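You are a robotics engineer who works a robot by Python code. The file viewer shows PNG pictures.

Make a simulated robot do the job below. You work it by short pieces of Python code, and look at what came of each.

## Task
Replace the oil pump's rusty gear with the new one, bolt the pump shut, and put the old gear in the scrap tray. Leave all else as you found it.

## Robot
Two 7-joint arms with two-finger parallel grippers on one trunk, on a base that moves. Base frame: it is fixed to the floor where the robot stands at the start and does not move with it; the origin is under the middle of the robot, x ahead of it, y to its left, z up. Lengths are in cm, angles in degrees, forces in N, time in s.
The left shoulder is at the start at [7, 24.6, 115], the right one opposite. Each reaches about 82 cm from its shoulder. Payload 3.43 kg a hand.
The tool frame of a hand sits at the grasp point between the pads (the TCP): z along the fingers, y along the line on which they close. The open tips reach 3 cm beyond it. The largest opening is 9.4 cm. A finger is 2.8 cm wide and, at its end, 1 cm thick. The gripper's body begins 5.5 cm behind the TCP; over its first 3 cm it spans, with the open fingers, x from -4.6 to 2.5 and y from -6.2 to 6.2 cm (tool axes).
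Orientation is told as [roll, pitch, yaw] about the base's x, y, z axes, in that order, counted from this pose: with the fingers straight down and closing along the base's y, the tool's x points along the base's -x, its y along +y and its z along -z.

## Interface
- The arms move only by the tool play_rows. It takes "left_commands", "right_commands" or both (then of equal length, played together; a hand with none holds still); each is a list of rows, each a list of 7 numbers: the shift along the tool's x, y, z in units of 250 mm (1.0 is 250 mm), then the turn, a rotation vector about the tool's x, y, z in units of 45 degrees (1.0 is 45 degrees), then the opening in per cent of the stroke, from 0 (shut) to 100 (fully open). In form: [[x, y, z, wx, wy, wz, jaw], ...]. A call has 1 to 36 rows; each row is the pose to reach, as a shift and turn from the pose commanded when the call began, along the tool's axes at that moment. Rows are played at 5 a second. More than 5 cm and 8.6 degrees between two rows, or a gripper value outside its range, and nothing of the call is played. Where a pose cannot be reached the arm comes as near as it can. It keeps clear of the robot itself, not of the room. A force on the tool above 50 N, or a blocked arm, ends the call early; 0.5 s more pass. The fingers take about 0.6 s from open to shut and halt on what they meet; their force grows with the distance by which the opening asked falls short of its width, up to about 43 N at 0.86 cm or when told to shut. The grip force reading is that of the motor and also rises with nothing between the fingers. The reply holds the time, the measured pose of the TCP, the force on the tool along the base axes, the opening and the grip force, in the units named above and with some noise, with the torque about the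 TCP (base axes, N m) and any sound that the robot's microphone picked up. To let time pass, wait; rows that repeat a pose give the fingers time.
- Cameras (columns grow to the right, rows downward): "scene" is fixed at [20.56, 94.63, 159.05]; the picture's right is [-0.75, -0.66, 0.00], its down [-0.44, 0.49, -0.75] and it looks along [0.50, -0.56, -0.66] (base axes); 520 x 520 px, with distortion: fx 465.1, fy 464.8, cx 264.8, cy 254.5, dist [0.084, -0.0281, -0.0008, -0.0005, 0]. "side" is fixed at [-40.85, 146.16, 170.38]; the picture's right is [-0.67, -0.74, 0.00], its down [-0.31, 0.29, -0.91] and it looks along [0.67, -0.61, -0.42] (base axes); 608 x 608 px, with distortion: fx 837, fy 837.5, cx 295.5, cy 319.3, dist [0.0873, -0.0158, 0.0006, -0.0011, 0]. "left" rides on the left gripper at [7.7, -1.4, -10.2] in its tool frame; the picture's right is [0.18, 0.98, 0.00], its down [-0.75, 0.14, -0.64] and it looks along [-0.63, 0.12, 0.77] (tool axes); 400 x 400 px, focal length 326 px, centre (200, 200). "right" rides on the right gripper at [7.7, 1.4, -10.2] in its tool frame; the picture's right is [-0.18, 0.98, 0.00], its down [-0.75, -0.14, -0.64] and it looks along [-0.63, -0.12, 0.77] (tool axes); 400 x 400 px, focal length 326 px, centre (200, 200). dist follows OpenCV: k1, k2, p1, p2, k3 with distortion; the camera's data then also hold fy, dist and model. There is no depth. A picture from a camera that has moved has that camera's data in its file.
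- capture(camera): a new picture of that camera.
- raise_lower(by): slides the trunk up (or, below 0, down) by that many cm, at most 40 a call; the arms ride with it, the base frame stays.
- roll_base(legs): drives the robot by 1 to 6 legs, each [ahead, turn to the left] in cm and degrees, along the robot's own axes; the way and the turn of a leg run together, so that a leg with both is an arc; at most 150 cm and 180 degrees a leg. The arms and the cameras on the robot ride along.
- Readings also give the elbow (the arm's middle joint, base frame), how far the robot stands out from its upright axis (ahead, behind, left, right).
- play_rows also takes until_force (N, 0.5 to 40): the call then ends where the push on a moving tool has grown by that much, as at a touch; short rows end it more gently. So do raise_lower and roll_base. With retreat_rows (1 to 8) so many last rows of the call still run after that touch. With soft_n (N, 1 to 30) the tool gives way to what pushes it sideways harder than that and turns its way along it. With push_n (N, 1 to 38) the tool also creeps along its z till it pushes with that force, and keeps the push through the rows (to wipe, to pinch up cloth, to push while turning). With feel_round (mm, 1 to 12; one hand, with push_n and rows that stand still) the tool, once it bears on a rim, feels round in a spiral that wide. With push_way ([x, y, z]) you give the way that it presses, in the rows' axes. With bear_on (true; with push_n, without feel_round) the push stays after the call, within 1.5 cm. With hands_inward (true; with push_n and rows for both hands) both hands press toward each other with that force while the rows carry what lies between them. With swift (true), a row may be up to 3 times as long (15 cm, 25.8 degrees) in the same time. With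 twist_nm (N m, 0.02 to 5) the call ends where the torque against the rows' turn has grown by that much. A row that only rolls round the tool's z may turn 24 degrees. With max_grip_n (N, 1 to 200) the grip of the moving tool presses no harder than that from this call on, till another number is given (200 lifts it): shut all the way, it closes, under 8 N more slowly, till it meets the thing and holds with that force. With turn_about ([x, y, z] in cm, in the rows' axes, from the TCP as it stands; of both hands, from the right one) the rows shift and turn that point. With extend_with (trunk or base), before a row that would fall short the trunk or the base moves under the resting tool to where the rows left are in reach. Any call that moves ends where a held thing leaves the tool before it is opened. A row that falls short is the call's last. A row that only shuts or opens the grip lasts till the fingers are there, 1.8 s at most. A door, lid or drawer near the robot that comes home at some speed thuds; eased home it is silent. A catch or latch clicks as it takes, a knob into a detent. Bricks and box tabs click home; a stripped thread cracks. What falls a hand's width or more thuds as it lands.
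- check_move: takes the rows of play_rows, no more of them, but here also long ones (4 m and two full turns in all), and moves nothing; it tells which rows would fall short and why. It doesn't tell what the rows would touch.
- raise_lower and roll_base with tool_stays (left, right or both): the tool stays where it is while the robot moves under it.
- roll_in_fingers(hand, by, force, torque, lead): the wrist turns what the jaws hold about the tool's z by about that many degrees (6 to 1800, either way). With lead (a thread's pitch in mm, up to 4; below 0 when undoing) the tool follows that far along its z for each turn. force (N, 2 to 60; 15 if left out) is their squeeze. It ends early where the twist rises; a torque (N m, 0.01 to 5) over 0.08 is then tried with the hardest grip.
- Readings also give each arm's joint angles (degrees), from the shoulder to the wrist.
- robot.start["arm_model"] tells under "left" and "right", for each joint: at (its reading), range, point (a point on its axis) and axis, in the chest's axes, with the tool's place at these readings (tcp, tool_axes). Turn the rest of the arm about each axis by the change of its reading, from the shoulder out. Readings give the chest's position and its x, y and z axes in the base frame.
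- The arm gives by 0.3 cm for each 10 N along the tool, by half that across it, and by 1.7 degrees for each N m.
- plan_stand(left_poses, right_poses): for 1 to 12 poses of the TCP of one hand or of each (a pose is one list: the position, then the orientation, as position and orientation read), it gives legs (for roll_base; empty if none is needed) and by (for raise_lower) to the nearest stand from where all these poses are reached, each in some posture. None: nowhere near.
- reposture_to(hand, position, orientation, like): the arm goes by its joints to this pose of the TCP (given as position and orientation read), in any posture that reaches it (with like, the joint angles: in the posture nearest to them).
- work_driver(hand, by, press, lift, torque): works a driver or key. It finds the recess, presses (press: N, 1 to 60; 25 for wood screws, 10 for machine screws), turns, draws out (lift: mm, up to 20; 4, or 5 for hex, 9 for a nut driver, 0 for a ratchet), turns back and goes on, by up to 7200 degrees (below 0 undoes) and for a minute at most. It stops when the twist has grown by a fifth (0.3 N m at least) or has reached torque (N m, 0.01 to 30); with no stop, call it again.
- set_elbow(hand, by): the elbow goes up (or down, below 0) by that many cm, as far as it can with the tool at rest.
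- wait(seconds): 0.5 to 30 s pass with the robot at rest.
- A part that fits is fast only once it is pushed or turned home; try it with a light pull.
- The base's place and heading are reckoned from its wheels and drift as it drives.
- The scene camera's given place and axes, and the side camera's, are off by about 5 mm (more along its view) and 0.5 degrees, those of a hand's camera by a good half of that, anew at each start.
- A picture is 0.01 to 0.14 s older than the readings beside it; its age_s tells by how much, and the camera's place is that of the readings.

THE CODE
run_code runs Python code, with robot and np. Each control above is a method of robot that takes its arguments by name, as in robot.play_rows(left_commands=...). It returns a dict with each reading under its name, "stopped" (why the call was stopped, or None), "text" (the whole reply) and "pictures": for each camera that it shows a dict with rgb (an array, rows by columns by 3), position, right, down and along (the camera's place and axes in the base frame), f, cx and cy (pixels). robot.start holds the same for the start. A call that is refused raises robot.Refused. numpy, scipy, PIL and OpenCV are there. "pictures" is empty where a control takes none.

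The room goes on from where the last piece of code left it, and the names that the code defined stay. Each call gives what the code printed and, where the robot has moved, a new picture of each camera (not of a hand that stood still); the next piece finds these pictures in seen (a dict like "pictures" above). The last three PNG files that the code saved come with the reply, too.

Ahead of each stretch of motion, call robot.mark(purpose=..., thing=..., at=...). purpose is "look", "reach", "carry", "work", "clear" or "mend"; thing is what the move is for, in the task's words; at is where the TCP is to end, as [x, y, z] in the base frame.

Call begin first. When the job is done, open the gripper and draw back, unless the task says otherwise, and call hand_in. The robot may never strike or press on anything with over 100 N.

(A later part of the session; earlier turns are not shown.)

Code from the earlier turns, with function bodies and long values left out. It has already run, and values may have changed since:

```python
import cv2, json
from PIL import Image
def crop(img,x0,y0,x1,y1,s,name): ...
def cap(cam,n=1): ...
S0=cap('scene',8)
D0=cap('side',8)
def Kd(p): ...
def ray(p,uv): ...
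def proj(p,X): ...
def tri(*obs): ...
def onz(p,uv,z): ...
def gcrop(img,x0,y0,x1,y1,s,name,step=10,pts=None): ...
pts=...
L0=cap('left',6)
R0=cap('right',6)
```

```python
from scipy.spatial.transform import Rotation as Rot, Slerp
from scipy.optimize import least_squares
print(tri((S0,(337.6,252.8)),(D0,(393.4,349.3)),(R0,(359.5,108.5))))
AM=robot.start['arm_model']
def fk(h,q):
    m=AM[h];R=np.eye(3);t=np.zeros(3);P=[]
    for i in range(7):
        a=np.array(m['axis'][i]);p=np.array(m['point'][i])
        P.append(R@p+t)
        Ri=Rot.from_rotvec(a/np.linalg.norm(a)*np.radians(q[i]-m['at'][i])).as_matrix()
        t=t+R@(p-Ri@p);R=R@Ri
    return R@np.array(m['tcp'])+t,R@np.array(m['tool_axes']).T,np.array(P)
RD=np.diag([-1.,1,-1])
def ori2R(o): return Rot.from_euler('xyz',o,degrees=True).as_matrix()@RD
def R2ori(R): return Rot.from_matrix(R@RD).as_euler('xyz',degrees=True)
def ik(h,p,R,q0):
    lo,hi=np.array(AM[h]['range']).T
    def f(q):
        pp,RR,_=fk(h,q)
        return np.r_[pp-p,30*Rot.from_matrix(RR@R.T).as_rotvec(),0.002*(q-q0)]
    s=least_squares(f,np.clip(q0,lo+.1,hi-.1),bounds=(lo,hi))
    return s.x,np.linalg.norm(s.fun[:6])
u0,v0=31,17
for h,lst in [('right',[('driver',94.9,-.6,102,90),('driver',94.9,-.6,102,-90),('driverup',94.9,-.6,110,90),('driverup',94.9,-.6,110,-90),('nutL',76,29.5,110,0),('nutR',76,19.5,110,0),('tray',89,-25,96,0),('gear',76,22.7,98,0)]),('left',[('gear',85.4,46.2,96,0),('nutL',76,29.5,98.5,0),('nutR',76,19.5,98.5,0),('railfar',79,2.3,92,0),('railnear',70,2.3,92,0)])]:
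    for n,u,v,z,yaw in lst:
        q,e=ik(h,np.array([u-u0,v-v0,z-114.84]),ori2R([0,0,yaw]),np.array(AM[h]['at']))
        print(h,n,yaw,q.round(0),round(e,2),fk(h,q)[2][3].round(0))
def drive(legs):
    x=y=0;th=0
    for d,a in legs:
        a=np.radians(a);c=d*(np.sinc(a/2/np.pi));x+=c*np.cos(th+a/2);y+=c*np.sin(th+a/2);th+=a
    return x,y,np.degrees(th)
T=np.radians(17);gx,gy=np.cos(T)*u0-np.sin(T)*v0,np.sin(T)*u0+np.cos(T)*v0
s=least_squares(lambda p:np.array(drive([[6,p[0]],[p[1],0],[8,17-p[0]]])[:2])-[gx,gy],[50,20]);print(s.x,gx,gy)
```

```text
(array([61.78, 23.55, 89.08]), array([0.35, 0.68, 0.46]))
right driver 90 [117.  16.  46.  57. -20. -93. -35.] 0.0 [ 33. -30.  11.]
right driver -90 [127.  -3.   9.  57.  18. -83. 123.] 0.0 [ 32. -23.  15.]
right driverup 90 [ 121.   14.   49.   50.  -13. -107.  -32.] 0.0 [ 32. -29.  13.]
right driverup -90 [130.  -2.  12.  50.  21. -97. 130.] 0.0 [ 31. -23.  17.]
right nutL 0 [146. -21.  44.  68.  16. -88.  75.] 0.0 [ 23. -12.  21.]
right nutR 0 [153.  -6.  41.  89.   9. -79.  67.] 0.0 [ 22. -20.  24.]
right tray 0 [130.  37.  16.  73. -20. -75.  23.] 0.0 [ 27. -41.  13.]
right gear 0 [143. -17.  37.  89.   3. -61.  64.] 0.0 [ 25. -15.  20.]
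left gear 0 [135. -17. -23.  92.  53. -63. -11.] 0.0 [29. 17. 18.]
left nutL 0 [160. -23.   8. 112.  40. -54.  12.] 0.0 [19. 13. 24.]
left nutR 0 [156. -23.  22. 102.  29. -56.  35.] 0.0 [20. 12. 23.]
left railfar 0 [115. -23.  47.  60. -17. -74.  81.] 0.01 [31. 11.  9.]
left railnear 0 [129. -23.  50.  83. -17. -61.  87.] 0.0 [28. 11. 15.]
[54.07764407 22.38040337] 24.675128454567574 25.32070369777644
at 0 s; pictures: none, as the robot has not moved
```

```python
u0,v0=31,20.5
gx,gy=np.cos(T)*u0-np.sin(T)*v0,np.sin(T)*u0+np.cos(T)*v0
s=least_squares(lambda p:np.array(drive([[6,p[0]],[p[1],0],[8,17-p[0]]])[:2])-[gx,gy],[50,20])
legs=[[6,float(s.x[0])],[float(s.x[1]),0],[8,float(17-s.x[0])]]
print(legs,gx,gy)
RT=Rot.from_euler('z',17,degrees=True).as_matrix()
robot.mark(purpose='reach',thing='nut driver beside the oil pump',at=(RT@np.array([47.77+u0,5+v0,118.65])).round(1).tolist())
r=robot.roll_base(legs=legs)
print(r['text'])
```

```text
[[6, 59.222248087897384], [24.450413903770478, 0], [8, -42.222248087897384]] 23.651827488037995 28.667770343647067
time: 6.5
left_position: [39.95, 81.69, 109.55]
left_orientation: [0.0, 0.0, 19.2]
left_ft_force: [0.0, 0.0, 0.7]
left_wrist_torque: [-0.03, -0.01, 0.01]
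left_opening: 9.39
left_grip_force: 0.0
left_joint angles: [169.6, -13.6, -43.5, 123.1, 39.2, -70.6, -33.1]
left_elbow: [29.5, 52.96, 142.98]
right_position: [65.92, 50.16, 118.77]
right_orientation: [-0.1, 0.0, 19.2]
right_ft_force: [0.0, -0.5, 0.0]
right_wrist_torque: [-0.02, 0.02, -0.02]
right_opening: 9.38
right_grip_force: 0.0
right_joint angles: [150.6, -10.4, 42.2, 67.5, 18.9, -101.1, 74.4]
right_elbow: [49.77, 20.53, 138.3]
trunk travel left (down, up): [-73.0, 11.0]
robot x, y, heading: [22.52, 29.53, 19.2]
stands out: [53.1, 27.2, 49.6, 30.9]
chest position: [22.53, 29.68, 115.01]
chest axes: [[0.9442, 0.3293, 0.0004], [-0.3293, 0.9442, -0.0008], [-0.0007, 0.0007, 1.0]]
at 7 s; pictures: scene, right, left, side
```

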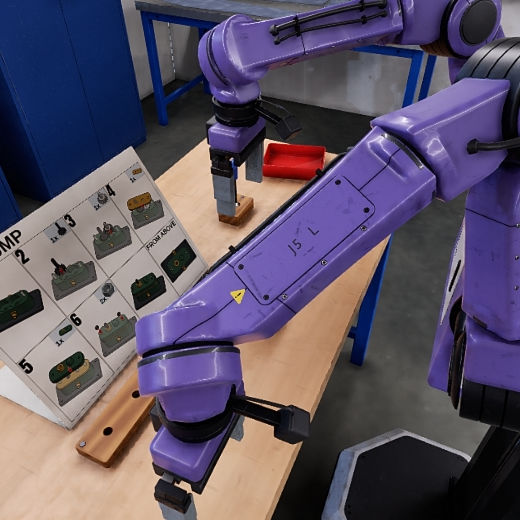

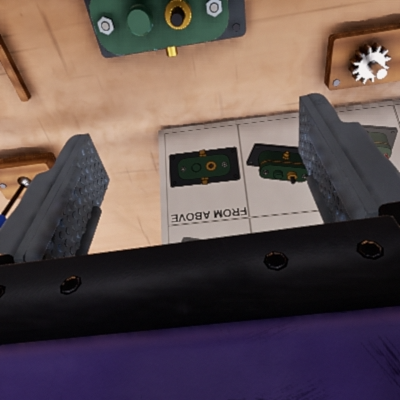

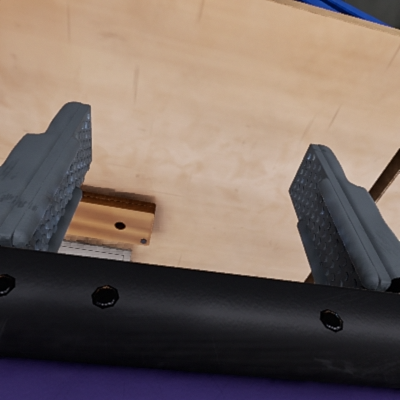

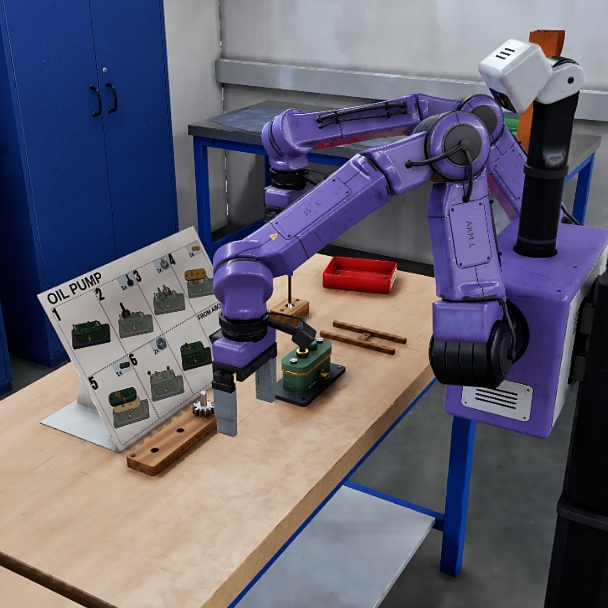

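```python
r=robot.capture(camera='right');print(r.keys());print(r['text'])
def cap(cam,n=6):
    ims=[];ps=[]
    for i in range(n):
        p=robot.capture(camera=cam)['pictures'][cam]
        ims.append(p['rgb'].astype(np.float32));ps.append(p)
    p=dict(p); p['rgb']=np.clip(np.mean(ims,0)+0.5,0,255).astype(np.uint8)
    for k in('position','right','down','along'):
        p[k+'_sd']=np.std([q[k] for q in ps],0);p[k]=np.mean([q[k] for q in ps],0)
    p['cam']=cam
    return p
R1=cap('right',10);L1=cap('left',10);S1=cap('scene');D1=cap('side')
print({k:v for k,v in R1.items() if k!='rgb'})
gcrop(R1['rgb'],80,0,260,70,8,'a.png')
gcrop(R1['rgb'],310,10,400,100,8,'b.png')
gcrop(R1['rgb'],0,0,90,260,4,'c.png')
```

```text
dict_keys(['stopped', 'text', 'taken', 'pictures'])
taken
{'position': array([ 58.12,  49.07, 128.92]), 'right': array([-1.506e-01,  9.886e-01, -3.000e-04]), 'down': array([0.7579, 0.1156, 0.642 ]), 'along': array([ 0.6347,  0.0965, -0.7668]), 'f': 326.1, 'cx': 200.0, 'cy': 200.0, 'age_s': 0.018, 'position_sd': array([7.10542736e-15, 0.00000000e+00, 2.84217094e-14]), 'right_sd': array([2.77555756e-17, 1.11022302e-16, 0.00000000e+00]), 'down_sd': array([1.11022302e-16, 0.00000000e+00, 1.11022302e-16]), 'along_sd': array([1.11022302e-16, 1.38777878e-17, 0.00000000e+00]), 'cam': 'right'}
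at 7 s; pictures: a.png, b.png, c.png
```

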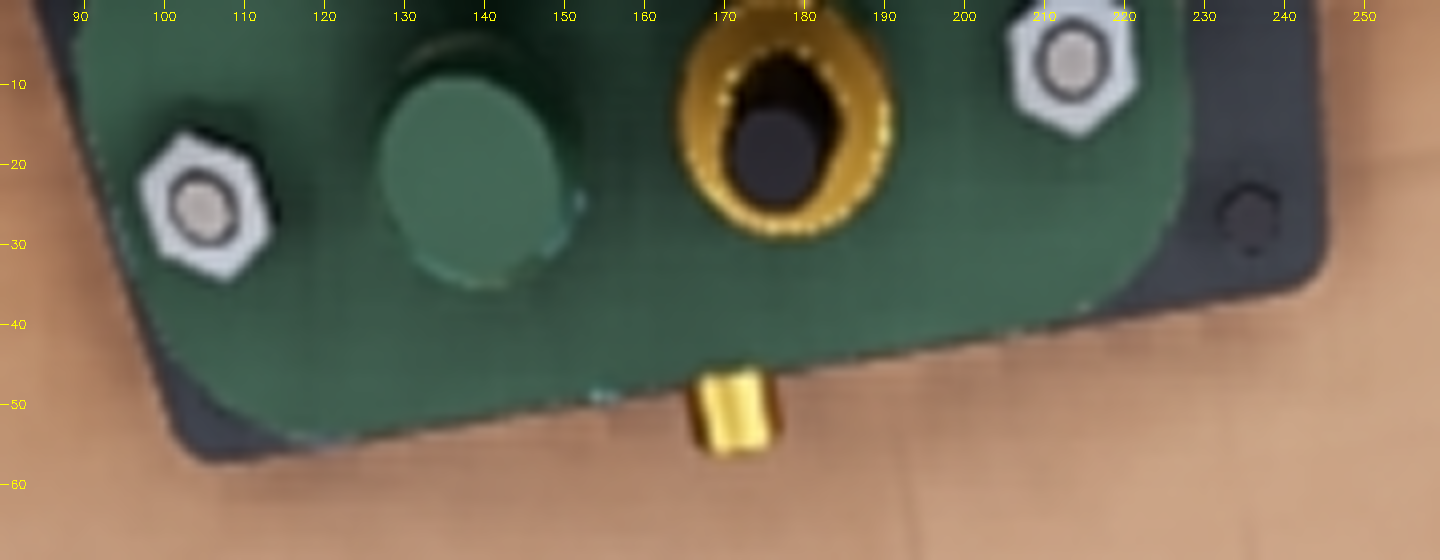

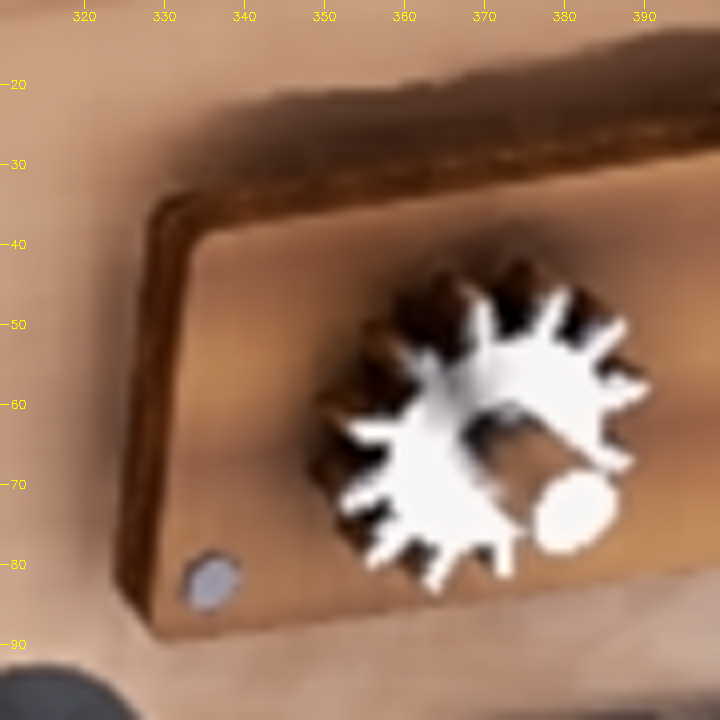

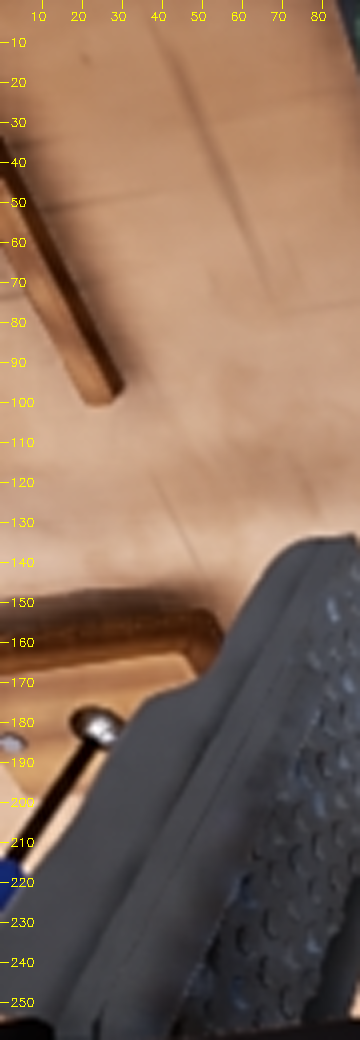

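```python
V={}  # name -> (pic, epoch, {pt:uv})
def addv(name,p,cam,ep,obs):
    p=dict(p);p['cam']=cam
    if name in V: V[name][2].update(obs)
    else: V[name]=(p,ep,dict(obs))
addv('S0',S0,'scene',0,{k:v[0] for k,v in pts.items()})
addv('D0',D0,'side',0,{k:v[1] for k,v in pts.items()})
addv('S0',S0,'scene',0,{'rs2':(161.5,343.4)})
addv('L0',L0,'left',0,{'s2':(222.5,255.3)})
addv('R0',R0,'right',0,{'r1b':(359.5,108.5)})
addv('R1',R1,'right',1,{'nutL':(213.5,7.1),'nutR':(105,25.3),'shaft':(176,19.4),'boss':(138.3,22),'bush':(177.5,14.2),'gtop':(381.5,73.4),'gface':(371.2,64.2),'rs2':(335.8,82.1),'r1a':(24.5,100.5),'dhole':(23.7,181),'ds2':(2,185.3),'s1':(235.8,27)})
LOOSE={'hA':1.2,'hB':1.2,'neck':1,'tA':1,'tB':1,'tC':1,'tD':1,'r1a':1,'r1b':1,'r2a':1,'r2b':1,'gface':.7,'bush':.6,'dhole':.6}
def camfix(p,d):
    # d: 6 numbers in camera axes (cm, deg)
    Rc=np.array([p['right'],p['down'],p['along']]).T
    U,_,W=np.linalg.svd(Rc);Rc=U@W
    q=dict(p);q['position']=np.array(p['position'])+Rc@d[:3]
    Rn=Rc@Rot.from_rotvec(np.radians(d[3:])).as_matrix()
    q['right'],q['down'],q['along']=Rn.T
    return q
def odofix(p,o):
    Rz=Rot.from_euler('z',o[2],degrees=True).as_matrix();c=np.array([22.5,29.5,0])
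    q=dict(p);q['position']=Rz@(p['position']-c)+c+[o[0],o[1],0]
    for k in('right','down','along'):q[k]=Rz@p[k]
    return q
CAL={c:np.zeros(6) for c in('scene','side','left','right')};ODO=np.zeros(3);PT={};VN={};EXTRA=[]
def fixp(p,cam=None,ep=None,vn=None):
    cam=cam or p['cam']
    if ep is None: ep=0 if cam in('scene','side') else 1
    q=camfix(p,CAL[cam]+(0 if vn is None else vn))
    return odofix(q,ODO) if ep==0 else q
def vp(n): return fixp(V[n][0],ep=V[n][1],vn=VN.get(n))
def ba(show=None):
    global ODO
    from collections import Counter
    cnt=Counter(k for v in V.values() for k in v[2]);names=[k for k in cnt if cnt[k]>1]
    for k in names:
        if k not in PT: PT[k]=tri(*[(fixp(v[0],ep=v[1]),v[2][k]) for v in V.values() if k in v[2]])[0]
    hv=[n for n in V if V[n][0]['cam'] in('left','right')];cams=list(CAL)
    x0=np.concatenate([CAL[c] for c in cams]+[ODO]+[VN.get(n,np.zeros(6)) for n in hv]+[PT[k] for k in names])
    def un(x):
        global ODO
        for i,c in enumerate(cams):CAL[c]=x[6*i:6*i+6].copy()
        ODO=x[24:27].copy()
        for i,n in enumerate(hv):VN[n]=x[27+6*i:33+6*i].copy()
        o=27+6*len(hv)
        for i,k in enumerate(names):PT[k]=x[o+3*i:o+3*i+3].copy()
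    def f(x):
        un(x);r=[]
        for c in cams: r.append(CAL[c]/(np.array([.5,.5,.8,.5,.5,.5]) if c in('scene','side') else np.array([.25,.25,.35,.3,.3,.3])))
        r.append(ODO/1.5)
        for n in hv:r.append(VN[n]/np.array([.05,.05,.05,.06,.06,.06]))
        for n,v in V.items():
            ks=[k for k in v[2] if k in names]
            if not ks: continue
            e=proj(vp(n),[PT[k] for k in ks])-np.array([v[2][k] for k in ks])
            r.append((e/np.array([[LOOSE.get(k,.35)] for k in ks])).ravel())
        for g in EXTRA:r.append(np.atleast_1d(g()))
        return np.concatenate(r)
    s=least_squares(f,x0,loss='soft_l1',f_scale=2,diff_step=None);un(s.x)
    sd=np.sqrt(np.diag(np.linalg.inv(s.jac.T@s.jac)));o=27+6*len(hv)
    print('cost',round(s.cost,1),'odo',ODO.round(2))
    for i,c in enumerate(cams):print(c,CAL[c].round(2),sd[6*i:6*i+6].round(2))
    for i,k in enumerate(names):
        if show is None or k in show:print(k,PT[k].round(2),sd[o+3*i:o+3*i+3].round(2))
    for n,v in V.items():
        for k in v[2]:
            if k in names:
                e=proj(vp(n),PT[k])[0]-v[2][k]
                if np.abs(e).max()>3*LOOSE.get(k,.35):print('  big',n,k,e.round(1))
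ba()
gcrop(L1['rgb'],60,180,170,270,8,'a.png',pts=proj(fixp(L1),[PT['h2'],PT['rs']]))
```

```text
cost 5.4 odo [-0.25  0.61  0.36]
scene [ 0.13 -0.04  0.72 -0.12 -0.12 -0.38] [0.34 0.32 0.4  0.19 0.26 0.3 ]
side [-0.14  0.06 -0.05 -0.04  0.3   0.02] [0.43 0.44 0.72 0.18 0.2  0.31]
left [ 0.07 -0.14  0.03  0.17  0.08 -0.02] [0.24 0.23 0.35 0.27 0.29 0.3 ]
right [-0.01  0.16 -0.13 -0.23  0.04  0.07] [0.24 0.24 0.33 0.28 0.27 0.27]
nutL [63.61 51.16 95.28] [0.34 0.28 0.42]
nutR [66.59 41.4  95.29] [0.36 0.3  0.46]
shaft [64.56 48.   97.96] [0.34 0.28 0.42]
boss [65.68 44.56 96.02] [0.35 0.29 0.44]
bush [64.56 48.02 95.8 ] [0.34 0.28 0.44]
s1 [66.17 54.36 88.91] [0.36 0.3  0.44]
s2 [59.56 52.46 89.01] [0.37 0.32 0.45]
s3 [64.02 38.17 88.87] [0.43 0.39 0.54]
gtop [67.22 70.03 93.89] [0.36 0.33 0.39]
gface [67.15 70.04 91.08] [0.37 0.33 0.41]
h1 [65.07 76.78 89.77] [0.4  0.36 0.42]
h2 [63.01 83.45 89.68] [0.4  0.38 0.41]
rs [64.   87.11 89.84] [0.42 0.39 0.41]
dhole [90.62 27.8  90.62] [0.71 0.55 0.68]
ds1 [89.39 31.36 91.02] [0.75 0.6  0.67]
ds2 [91.64 24.58 90.85] [0.74 0.59 0.69]
hA [ 89.47  31.96 102.26] [1.64 1.44 1.14]
hB [ 91.51  24.19 102.66] [1.84 1.72 1.24]
neck [90.37 28.22 98.45] [1.43 1.28 1.05]
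r1a [78.59 29.37 88.79] [0.55 0.5  0.68]
r1b [61.49 24.29 89.05] [0.53 0.54 0.5 ]
r2a [80.15 23.65 88.94] [1.08 1.11 1.01]
r2b [63.42 18.31 88.84] [0.76 0.97 0.88]
rsc [71.16 22.73 88.66] [0.54 0.53 0.63]
tA [97.23 10.67 92.11] [1.78 1.77 1.31]
tB [84.35  0.32 91.63] [1.39 1.69 1.18]
tC [91.02 -9.84 91.44] [1.66 2.06 1.32]
tD [ 1.0449e+02 -1.0000e-02  9.1790e+01] [2.21 2.26 1.51]
rs2 [70.08 67.53 89.82] [0.38 0.33 0.42]
at 7 s; pictures: a.png
```

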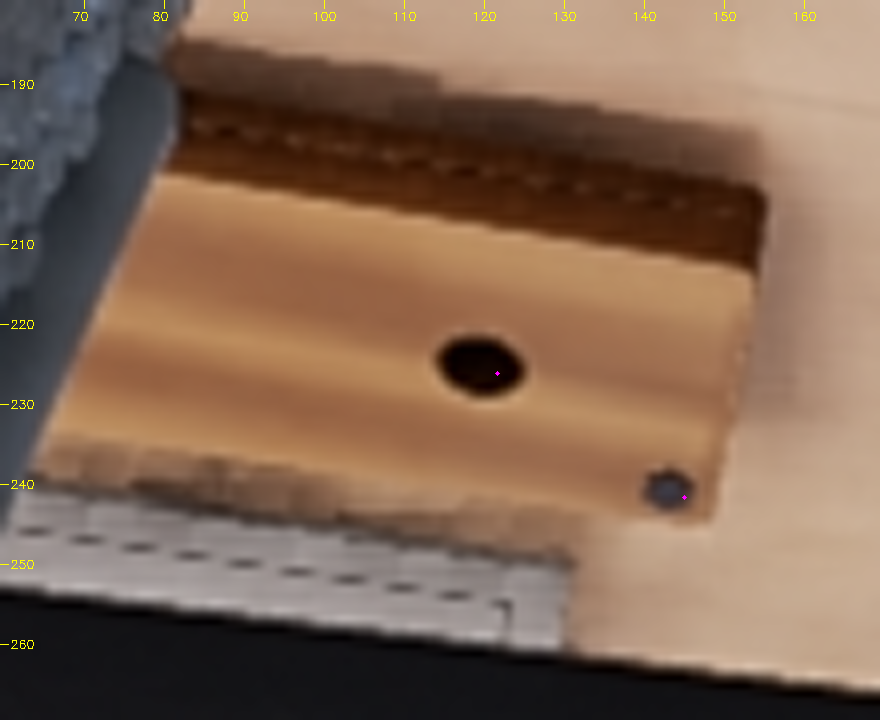

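```python
addv('L1',L1,'left',1,{'h2':(119.5,225.2),'rs':(143,240.6)})
CMD={'left':[np.array([39.95,81.69,109.55]),ori2R([0,0,19.2]),9.4],'right':[np.array([65.92,50.16,118.77]),ori2R([0,0,19.2]),9.4]}
LOG=[]
def Y(y): return ori2R([0,0,y])
def row(h,p,R,jaw):
    p0,R0_,_=CMD[h]
    return [*map(float,R0_.T@(np.array(p)-p0)/25),*map(float,Rot.from_matrix(R0_.T@R).as_rotvec()/np.radians(45)),float(np.clip(jaw/9.4*100,0,100))]
def curve(P,rad):
    P=[np.array(p,float) for p in P];out=[P[0]]
    for i in range(1,len(P)-1):
        a,b,c=P[i-1],P[i],P[i+1];la,lc=np.linalg.norm(b-a),np.linalg.norm(c-b)
        ra=min(rad,la*(.5 if i>1 else .6));rc=min(rad,lc*(.5 if i<len(P)-2 else .6))
        s=b+(a-b)/la*ra;e=b+(c-b)/lc*rc
        for t in np.linspace(0,1,12):out.append((1-t)**2*s+2*t*(1-t)*b+t*t*e)
    out.append(P[-1]);out=np.array(out)
    return out,np.r_[0,np.cumsum(np.linalg.norm(np.diff(out,axis=0),axis=1))]
def path(h,way,R=None,jaw=None,v=14,w=27,rad=4,n=None,rs=(0,1),js=(0,1),start=None):
    p0,R0_,j0=start or CMD[h]
    R=R0_ if R is None else R; jaw=j0 if jaw is None else jaw
    C,L=curve([p0]+list(way),rad);rv=Rot.from_matrix(R0_.T@R).as_rotvec();ang=np.degrees(np.linalg.norm(rv))
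    if n is None:n=int(max(3,np.ceil(5*L[-1]/v),np.ceil(5*ang/w/(rs[1]-rs[0]))))
    out=[]
    for i in range(1,n+1):
        t=i/n;s=t*t*(3-2*t)
        p=np.array([np.interp(s*L[-1],L,C[:,k]) for k in range(3)])
        a=np.clip((s-rs[0])/(rs[1]-rs[0]),0,1);b=np.clip((s-js[0])/(js[1]-js[0]),0,1)
        out.append((p,R0_@Rot.from_rotvec(rv*a).as_matrix(),j0+(jaw-j0)*b))
    return out
def brief(r,hs):
    for h in hs:print(h,'t',r['time'],'p',r[h+'_position'],'o',r[h+'_orientation'],'F',r[h+'_ft_force'],'T',r[h+'_wrist_torque'],'open',r[h+'_opening'],'grip',r[h+'_grip_force'],'q',r[h+'_joint angles'],'| cmd',CMD[h][0].round(2),R2ori(CMD[h][1]).round(1))
    std=('time','left_','right_','trunk travel','robot x','stands out','chest ')
    ex=[l for l in r['text'].split('\n') if not l.startswith(std)]
    if r['stopped'] or ex:print('  STOP:',r['stopped'],ex)
def sync(r,h,k=1.):
    CMD[h][0]=CMD[h][0]+k*(np.array(r[h+'_position'])-CMD[h][0])
    rv=Rot.from_matrix(CMD[h][1].T@ori2R(r[h+'_orientation'])).as_rotvec()
    CMD[h][1]=CMD[h][1]@Rot.from_rotvec(k*rv).as_matrix()
def play(left=None,right=None,quiet=False,**kw):
    global LAST
    d={h:x for h,x in(('left',left),('right',right)) if x}
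    n=max(map(len,d.values()))
    for h in d:d[h]=list(d[h])+[d[h][-1]]*(n-len(d[h]))
    r=robot.play_rows(**{h+'_commands':[row(h,*x) for x in d[h]] for h in d},**kw)
    for h in d:
        CMD[h]=[np.array(d[h][-1][0],float),d[h][-1][1],d[h][-1][2]]
        if r['stopped'] or 'push_n' in kw or 'soft_n' in kw:sync(r,h)
    LOG.append(({k:v for k,v in r.items() if k!='pictures'},{h:list(CMD[h]) for h in CMD}));LAST=r
    if not quiet or r['stopped']:brief(r,d)
    return r
robot.mark(purpose='reach',thing='nut driver',at=[90.5,28,102])
r=play(right=path('right',[[75,32,117]],Y(55)))
print(r['text'])
R2=cap('right')
Image.fromarray(cv2.resize(R2['rgb'],None,fx=2.5,fy=2.5,interpolation=cv2.INTER_CUBIC)).save('a.png')
```

```text
right t 8.6 p [75.06, 31.87, 116.82] o [-0.1, 0.0, 55.1] F [0.1, 0.3, 0.2] T [-0.02, 0.02, 0.0] open 9.38 grip 0.1 q [152.0, 20.8, 38.6, 88.3, -3.2, -97.9, 29.5] | cmd [ 75.  32. 117.] [ 0.  0. 55.]
  STOP: None ["right joints allow a turn about the tool's z of: [180.0, -260.0]"]
time: 8.6
left_position: [40.0, 81.64, 109.55]
left_orientation: [0.0, 0.0, 19.2]
left_ft_force: [-0.1, 0.6, 0.1]
left_wrist_torque: [-0.01, 0.0, -0.02]
left_opening: 9.39
left_grip_force: 0.0
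left_joint angles: [169.6, -13.6, -43.5, 123.1, 39.3, -70.6, -33.1]
left_elbow: [29.5, 52.96, 142.98]
right_position: [75.06, 31.87, 116.82]
right_orientation: [-0.1, 0.0, 55.1]
right_ft_force: [0.1, 0.3, 0.2]
right_wrist_torque: [-0.02, 0.02, 0.0]
right_opening: 9.38
right_grip_force: 0.1
right_joint angles: [152.0, 20.8, 38.6, 88.3, -3.2, -97.9, 29.5]
right_elbow: [54.12, 5.43, 138.34]
right joints allow a turn about the tool's z of: [180.0, -260.0]
trunk travel left (down, up): [-73.0, 11.0]
robot x, y, heading: [22.52, 29.53, 19.3]
stands out: [56.1, 27.2, 49.5, 40.9]
chest position: [22.56, 29.68, 114.87]
chest axes: [[0.9441, 0.3298, -0.0002], [-0.3298, 0.9441, -0.0001], [0.0001, 0.0002, 1.0]]
at 9 s; pictures: scene, right, side, a.png
```

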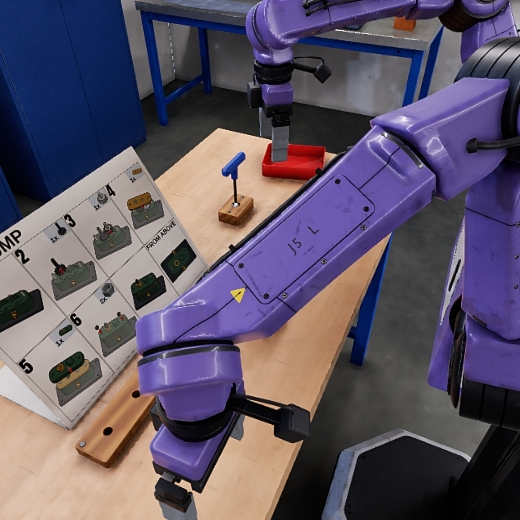

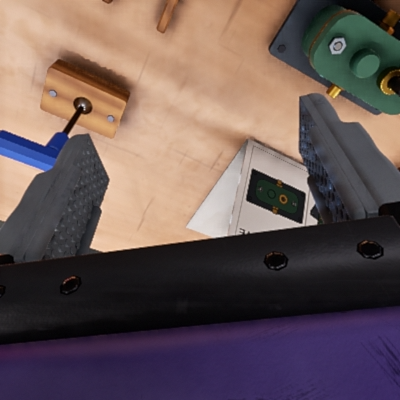

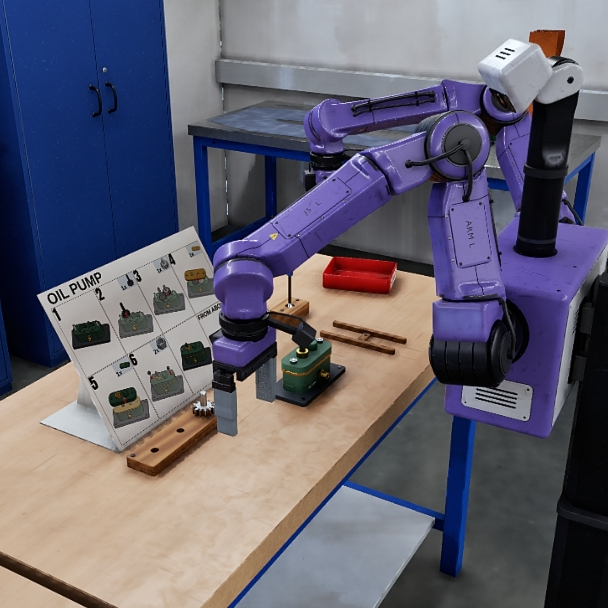

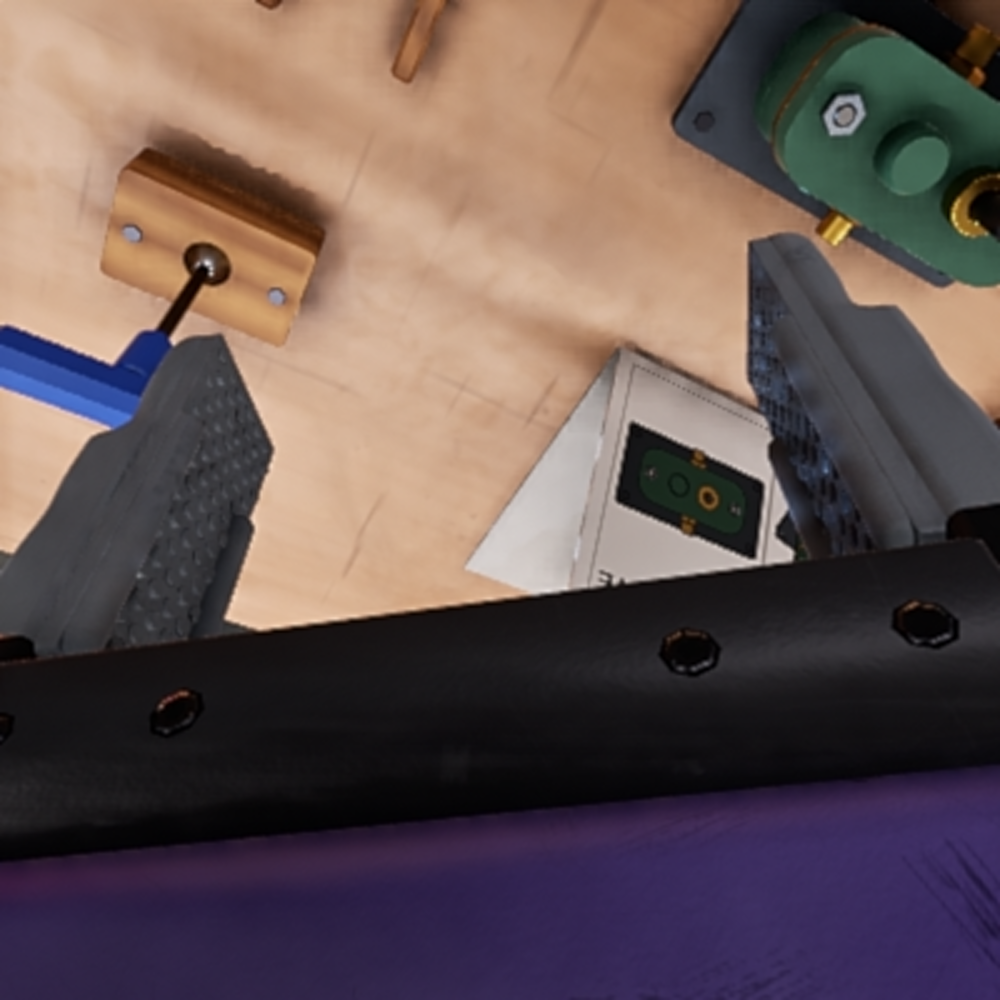

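```python
ks=['nutR','boss','ds1','ds2','dhole','r1a','neck']
pp=proj(fixp(R2),[PT[k] for k in ks]);print(dict(zip(ks,pp.round(1).tolist())))
gcrop(R2['rgb'],0,50,140,180,8,'a.png',pts=pp)
gcrop(R2['rgb'],260,0,400,120,8,'b.png',pts=pp)
```

```text
{'nutR': [338.7, 44.3], 'boss': [368.0, 64.5], 'ds1': [112.6, 117.7], 'ds2': [51.6, 91.6], 'dhole': [81.9, 103.5], 'r1a': [159.4, 29.1], 'neck': [65.2, 137.7]}
at 9 s; pictures: a.png, b.png
```

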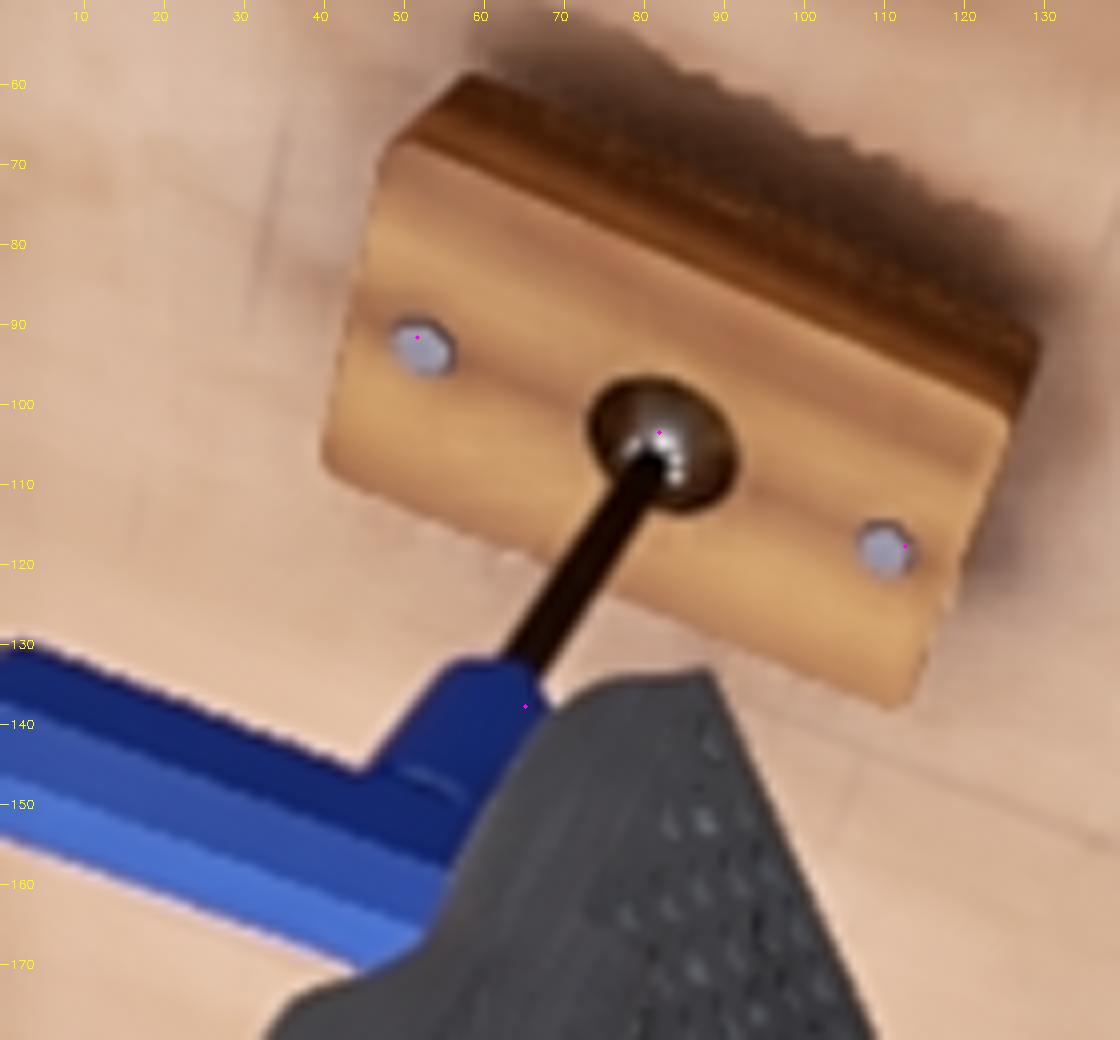

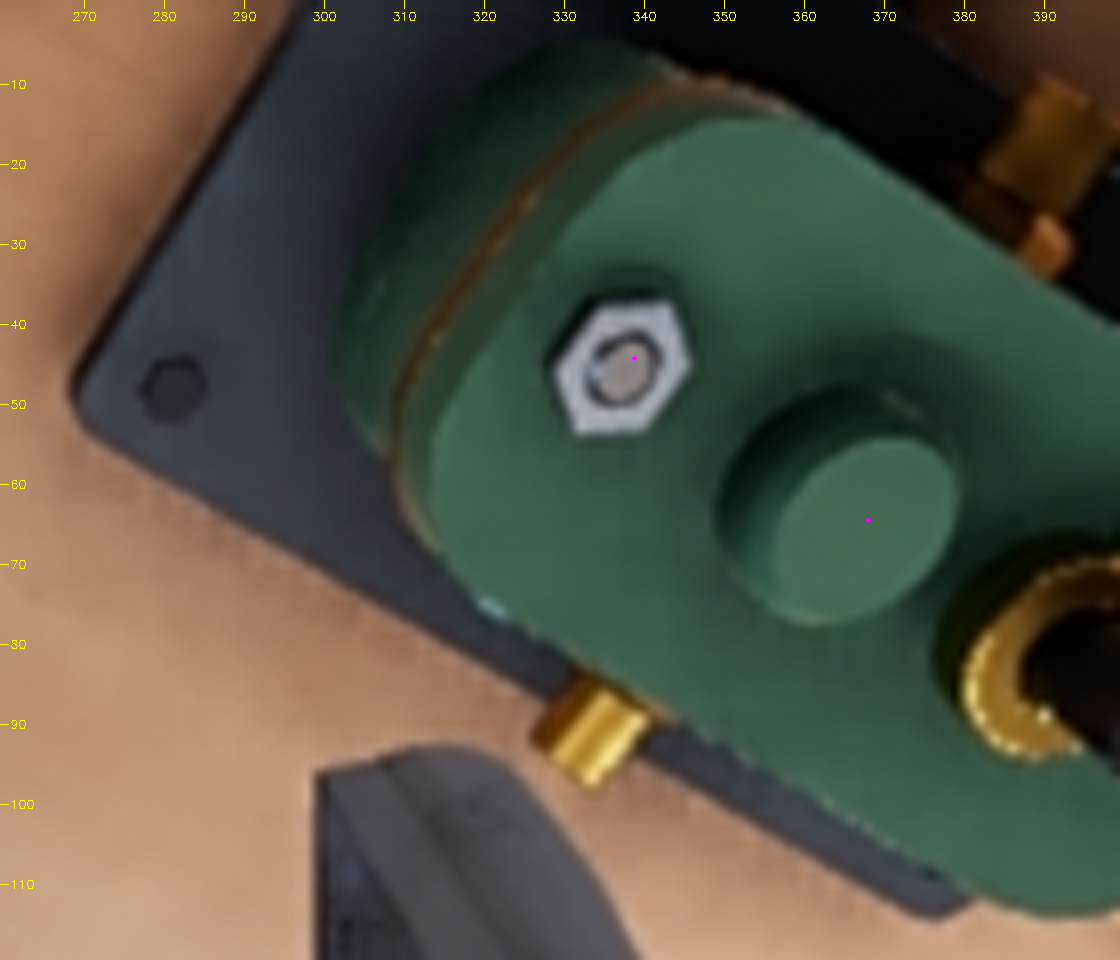

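```python
addv('R2',R2,'right',1,{'nutR':(337.3,45.5),'boss':(367.4,65.7),'ds1':(110.2,118.2),'ds2':(52.3,93),'dhole':(82.4,105),'r1a':(160.5,31.3),'s4':(281.2,48.2)})
ba(['nutL','nutR','ds1','ds2','dhole','hA','hB','neck'])
c=PT['dhole']
r=play(right=path('right',[[c[0]-2,c[1]+.5,114],[c[0],c[1],109.5]],Y(107),jaw=6,rs=(0,.9)))
R3=cap('right')
Image.fromarray(cv2.resize(R3['rgb'],None,fx=2.5,fy=2.5,interpolation=cv2.INTER_CUBIC)).save('a.png')
```

```text
cost 6.9 odo [-0.16  0.37  0.5 ]
scene [ 0.08  0.06  0.77 -0.09 -0.17 -0.35] [0.33 0.29 0.4  0.18 0.2  0.28]
side [-0.18  0.09  0.09 -0.03  0.26  0.04] [0.42 0.41 0.64 0.16 0.17 0.29]
left [ 0.19 -0.07  0.1   0.1   0.2  -0.07] [0.22 0.21 0.34 0.26 0.27 0.29]
right [-0.01  0.2  -0.11 -0.23  0.2  -0.01] [0.17 0.2  0.28 0.23 0.19 0.21]
nutL [63.64 51.22 95.35] [0.21 0.16 0.27]
nutR [66.67 41.46 95.31] [0.2  0.16 0.28]
dhole [90.6  28.05 90.78] [0.2  0.2  0.38]
ds1 [89.65 31.33 90.94] [0.18 0.18 0.35]
ds2 [91.62 24.84 91.01] [0.2  0.21 0.38]
hA [ 89.51  32.12 102.33] [1.53 1.36 1.06]
hB [ 91.56  24.38 102.73] [1.72 1.63 1.15]
neck [90.43 28.39 98.52] [1.29 1.19 0.95]
right t 11.2 p [90.59, 28.14, 109.34] o [0.2, -0.1, 107.2] F [0.5, -0.3, 0.0] T [0.04, 0.0, 0.0] open 5.98 grip 0.0 q [121.6, 22.1, 49.4, 53.8, -16.7, -106.7, -33.8] | cmd [ 90.6   28.05 109.5 ] [  0.   0. 107.]
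  STOP: None ["right joints allow a turn about the tool's z of: [230.0, -180.0]"]
at 11 s; pictures: scene, right, side, a.png
```

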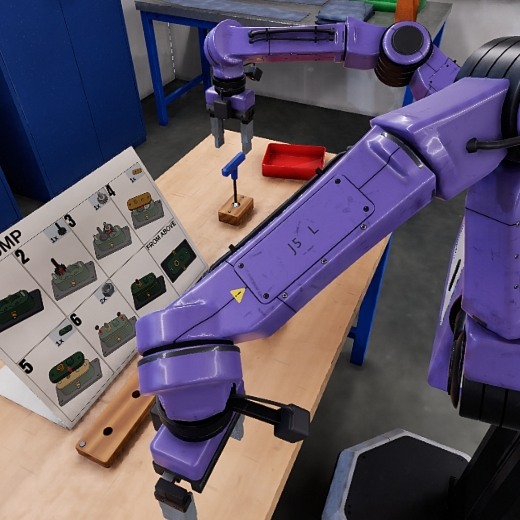

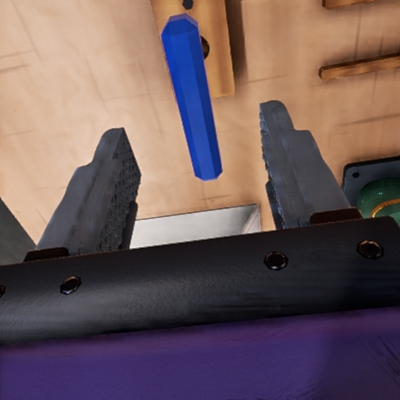

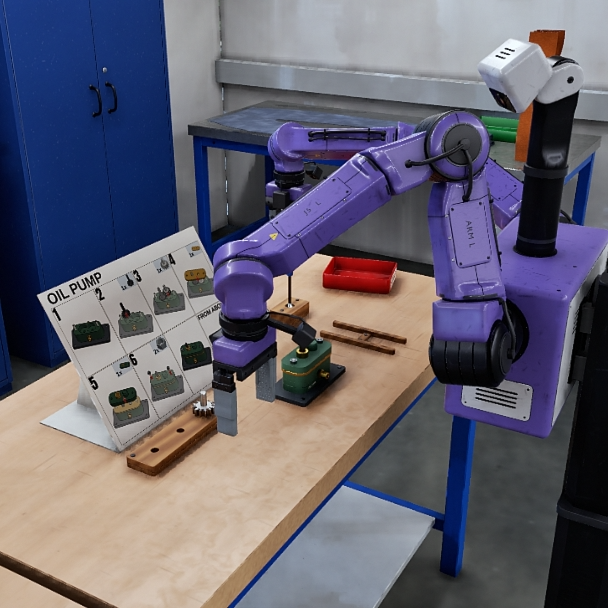

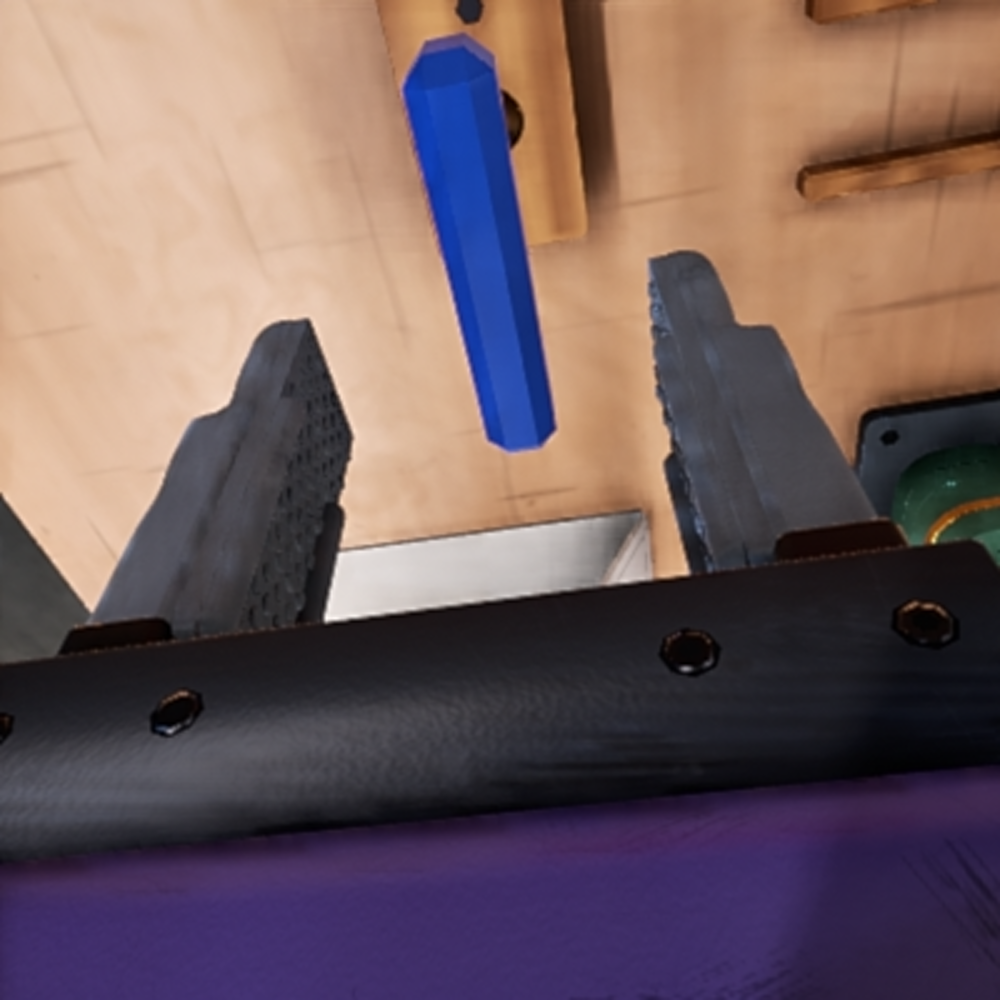

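```python
ks=['ds1','ds2','dhole','r1a','r2a','hA','hB']
pp=proj(fixp(R3),[PT[k] for k in ks]);print(dict(zip(ks,pp.round(1).tolist())))
gcrop(R3['rgb'],145,0,245,190,6,'a.png',pts=pp)
gcrop(R3['rgb'],310,0,400,190,6,'b.png',pts=pp)
S3=cap('scene');gcrop(S3['rgb'],195,85,275,230,8,'c.png')
```

```text
{'ds1': [203.9, 86.5], 'ds2': [188.9, 0.2], 'dhole': [197.4, 45.8], 'r1a': [323.7, 74.4], 'r2a': [329.7, -0.2], 'hA': [207.2, 166.0], 'hB': [186.1, 32.8]}
at 11 s; pictures: a.png, b.png, c.png
```

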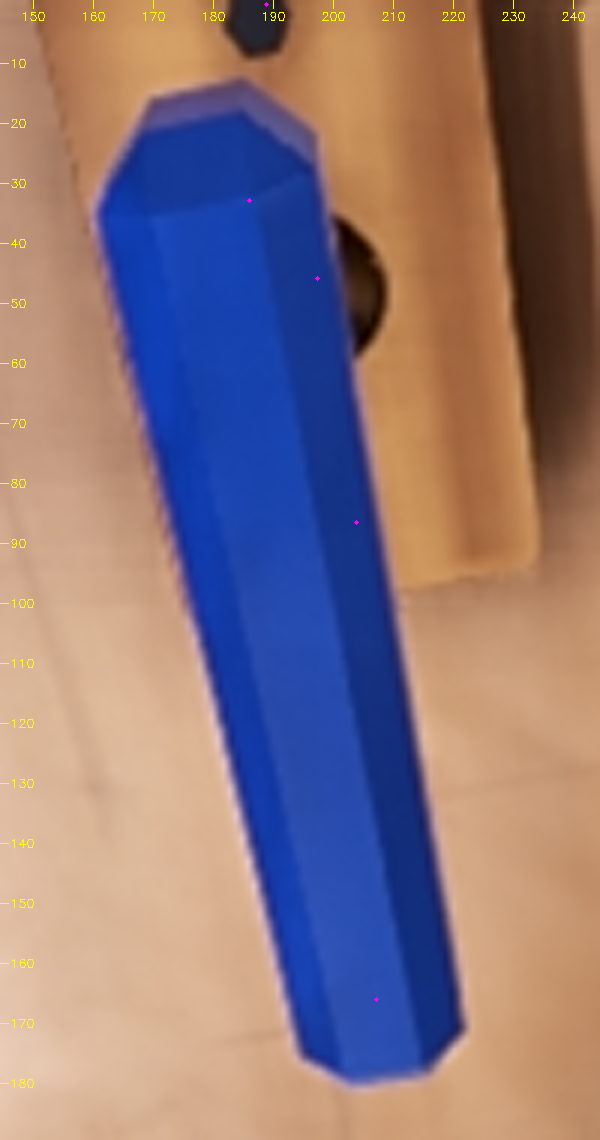

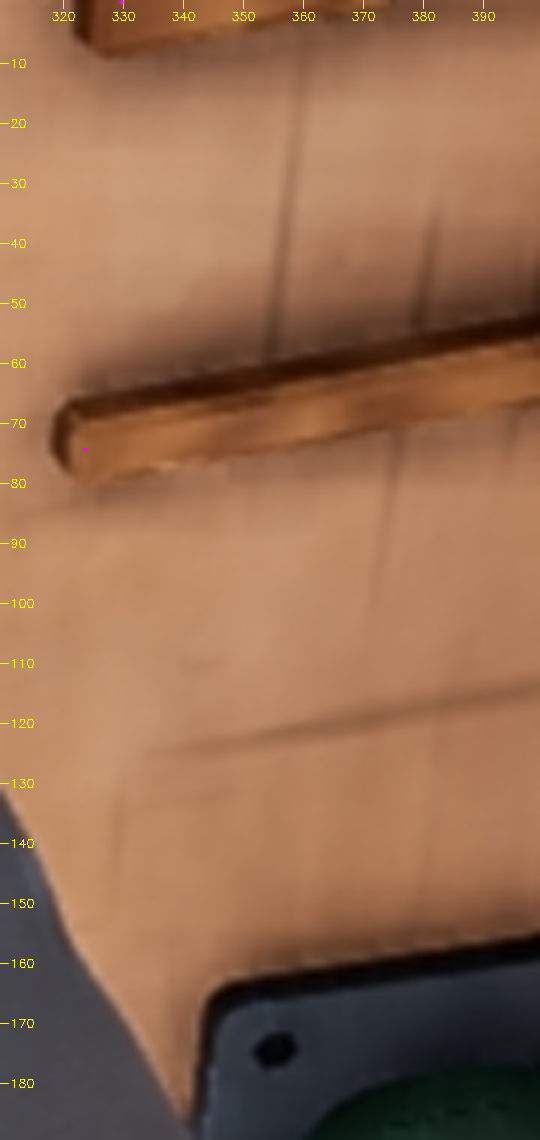

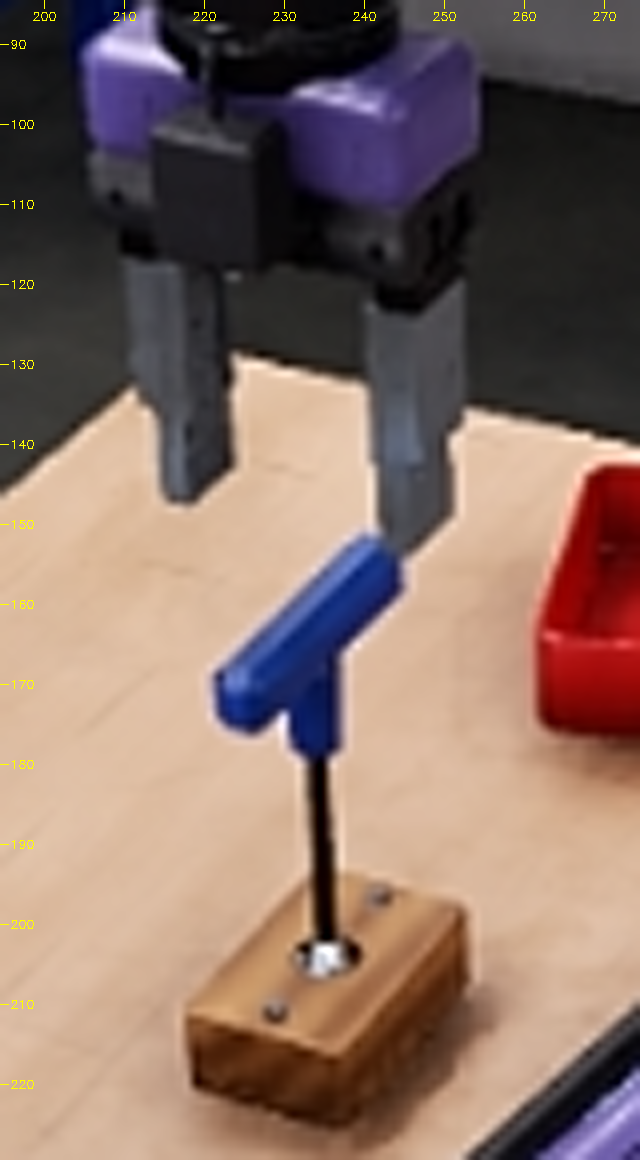

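```python
addv('R3',R3,'right',1,{'ds2':(187.2,2.8),'s4':(355.2,174.4),'r1a':(321.5,74.5)})
ba(['nutL','nutR','ds1','ds2','dhole','s4','s1','s2','s3'])
def contour(mask_f,thr,x0,y0,s=4):
    m=cv2.resize(mask_f.astype(np.float32),None,fx=s,fy=s,interpolation=cv2.INTER_LINEAR)>thr
    cs,_=cv2.findContours(m.astype(np.uint8),cv2.RETR_EXTERNAL,cv2.CHAIN_APPROX_NONE)
    c=max(cs,key=cv2.contourArea)[:,0,:].astype(float)
    return (c+.5)/s-.5+[x0,y0]
def sdist(hullpts,q):
    h=cv2.convexHull(hullpts.astype(np.float32),returnPoints=False)[:,0];h=hullpts[h]
    e=np.roll(h,-1,0)-h;n=np.stack([e[:,1],-e[:,0]],1);n/=np.linalg.norm(n,axis=1)[:,None]+1e-12
    if np.mean(np.sum((h-h.mean(0))*n,1))<0:n=-n
    return np.max(np.einsum('ijk,jk->ij',q[:,None]-h[None],n),1)
def blue(p,x0,y0,x1,y1):
    im=p['rgb'][y0:y1,x0:x1].astype(float);return contour(im[...,2]-im[...,0],25,x0,y0)[::3]
CB={'S0':blue(S0,215,145,250,185),'D0':blue(D0,270,243,305,280),'R2':blue(R2,0,120,80,180),'R3':blue(R3,150,5,230,190)}
q=CB['R2'];CB['R2']=q[(q[:,0]>1)&((q[:,0]<42)|(q[:,1]<140)&(q[:,0]<66)|((q[:,0]<55)&(q[:,1]<148)))]
q=CB['R3'];CB['R3']=q[(q[:,1]>30)]
CB['R3']=np.vstack([CB['R3'],np.linspace([169.5,16],[185,12.6],15)])
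def handle(x):
    c=x[:3];R=Rot.from_euler('ZYX',[x[3],x[4],x[5]],degrees=True).as_matrix();W,L,ch,rn,ln=x[6:11]
    a=np.radians(22.5+45*np.arange(8));k=1/np.cos(np.pi/8)
    P=[np.c_[np.full(8,s*l),w*k*np.cos(a),w*k*np.sin(a)] for s in(-1,1) for l,w in((L/2-ch,W/2),(L/2,W/2-ch))]
    a=np.linspace(0,2*np.pi,24,endpoint=False)
    N=[np.c_[rn*np.cos(a),rn*np.sin(a),np.full(24,z)] for z in(0,-ln)]
    return np.vstack(P)@R.T+c,np.vstack(N)@R.T+c,R
def f(x):
    A,B,R=handle(x);r=[]
    for n,q in CB.items():
        p=vp(n);r.append(np.minimum(sdist(proj(p,A),q),sdist(proj(p,B),q)))
    b=x[:3]-R[:,2]*(x[2]-PT['dhole'][2]);r.append((b-PT['dhole'])[:2]*20)
    return np.concatenate(r)
s=least_squares(f,[90.6,28.1,102.4,107,0,0,1.8,9,.3,.8,3.8],loss='soft_l1');HX=s.x;print(s.x.round(2),np.std(s.fun))
```

```text
cost 8.4 odo [-0.23  0.4   0.49]
scene [ 0.05  0.05  0.79 -0.09 -0.23 -0.31] [0.32 0.29 0.39 0.18 0.2  0.28]
side [-0.16  0.11  0.11 -0.02  0.21  0.07] [0.42 0.4  0.64 0.16 0.17 0.29]
left [ 0.23 -0.02  0.1   0.05  0.24 -0.08] [0.22 0.21 0.34 0.26 0.28 0.29]
right [ 0.08  0.17 -0.09 -0.37  0.25  0.03] [0.15 0.2  0.26 0.23 0.18 0.2 ]
nutL [63.66 51.34 95.38] [0.18 0.12 0.26]
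nutR [66.68 41.6  95.35] [0.17 0.11 0.28]
s1 [66.21 54.54 89.04] [0.19 0.12 0.27]
s2 [59.61 52.64 89.14] [0.24 0.21 0.3 ]
s3 [64.12 38.39 88.97] [0.27 0.26 0.36]
dhole [90.58 28.22 90.84] [0.15 0.15 0.37]
ds1 [89.64 31.49 91.  ] [0.13 0.13 0.34]
ds2 [91.58 25.04 91.09] [0.12 0.16 0.36]
s4 [70.6 40.4 89. ] [0.17 0.12 0.35]
[ 90.6   28.25 102.41 107.02   0.39  -2.22   1.8    9.25   0.25   0.72
   3.97] 0.6343896898106028
at 11 s; pictures: none, as the robot has not moved
```

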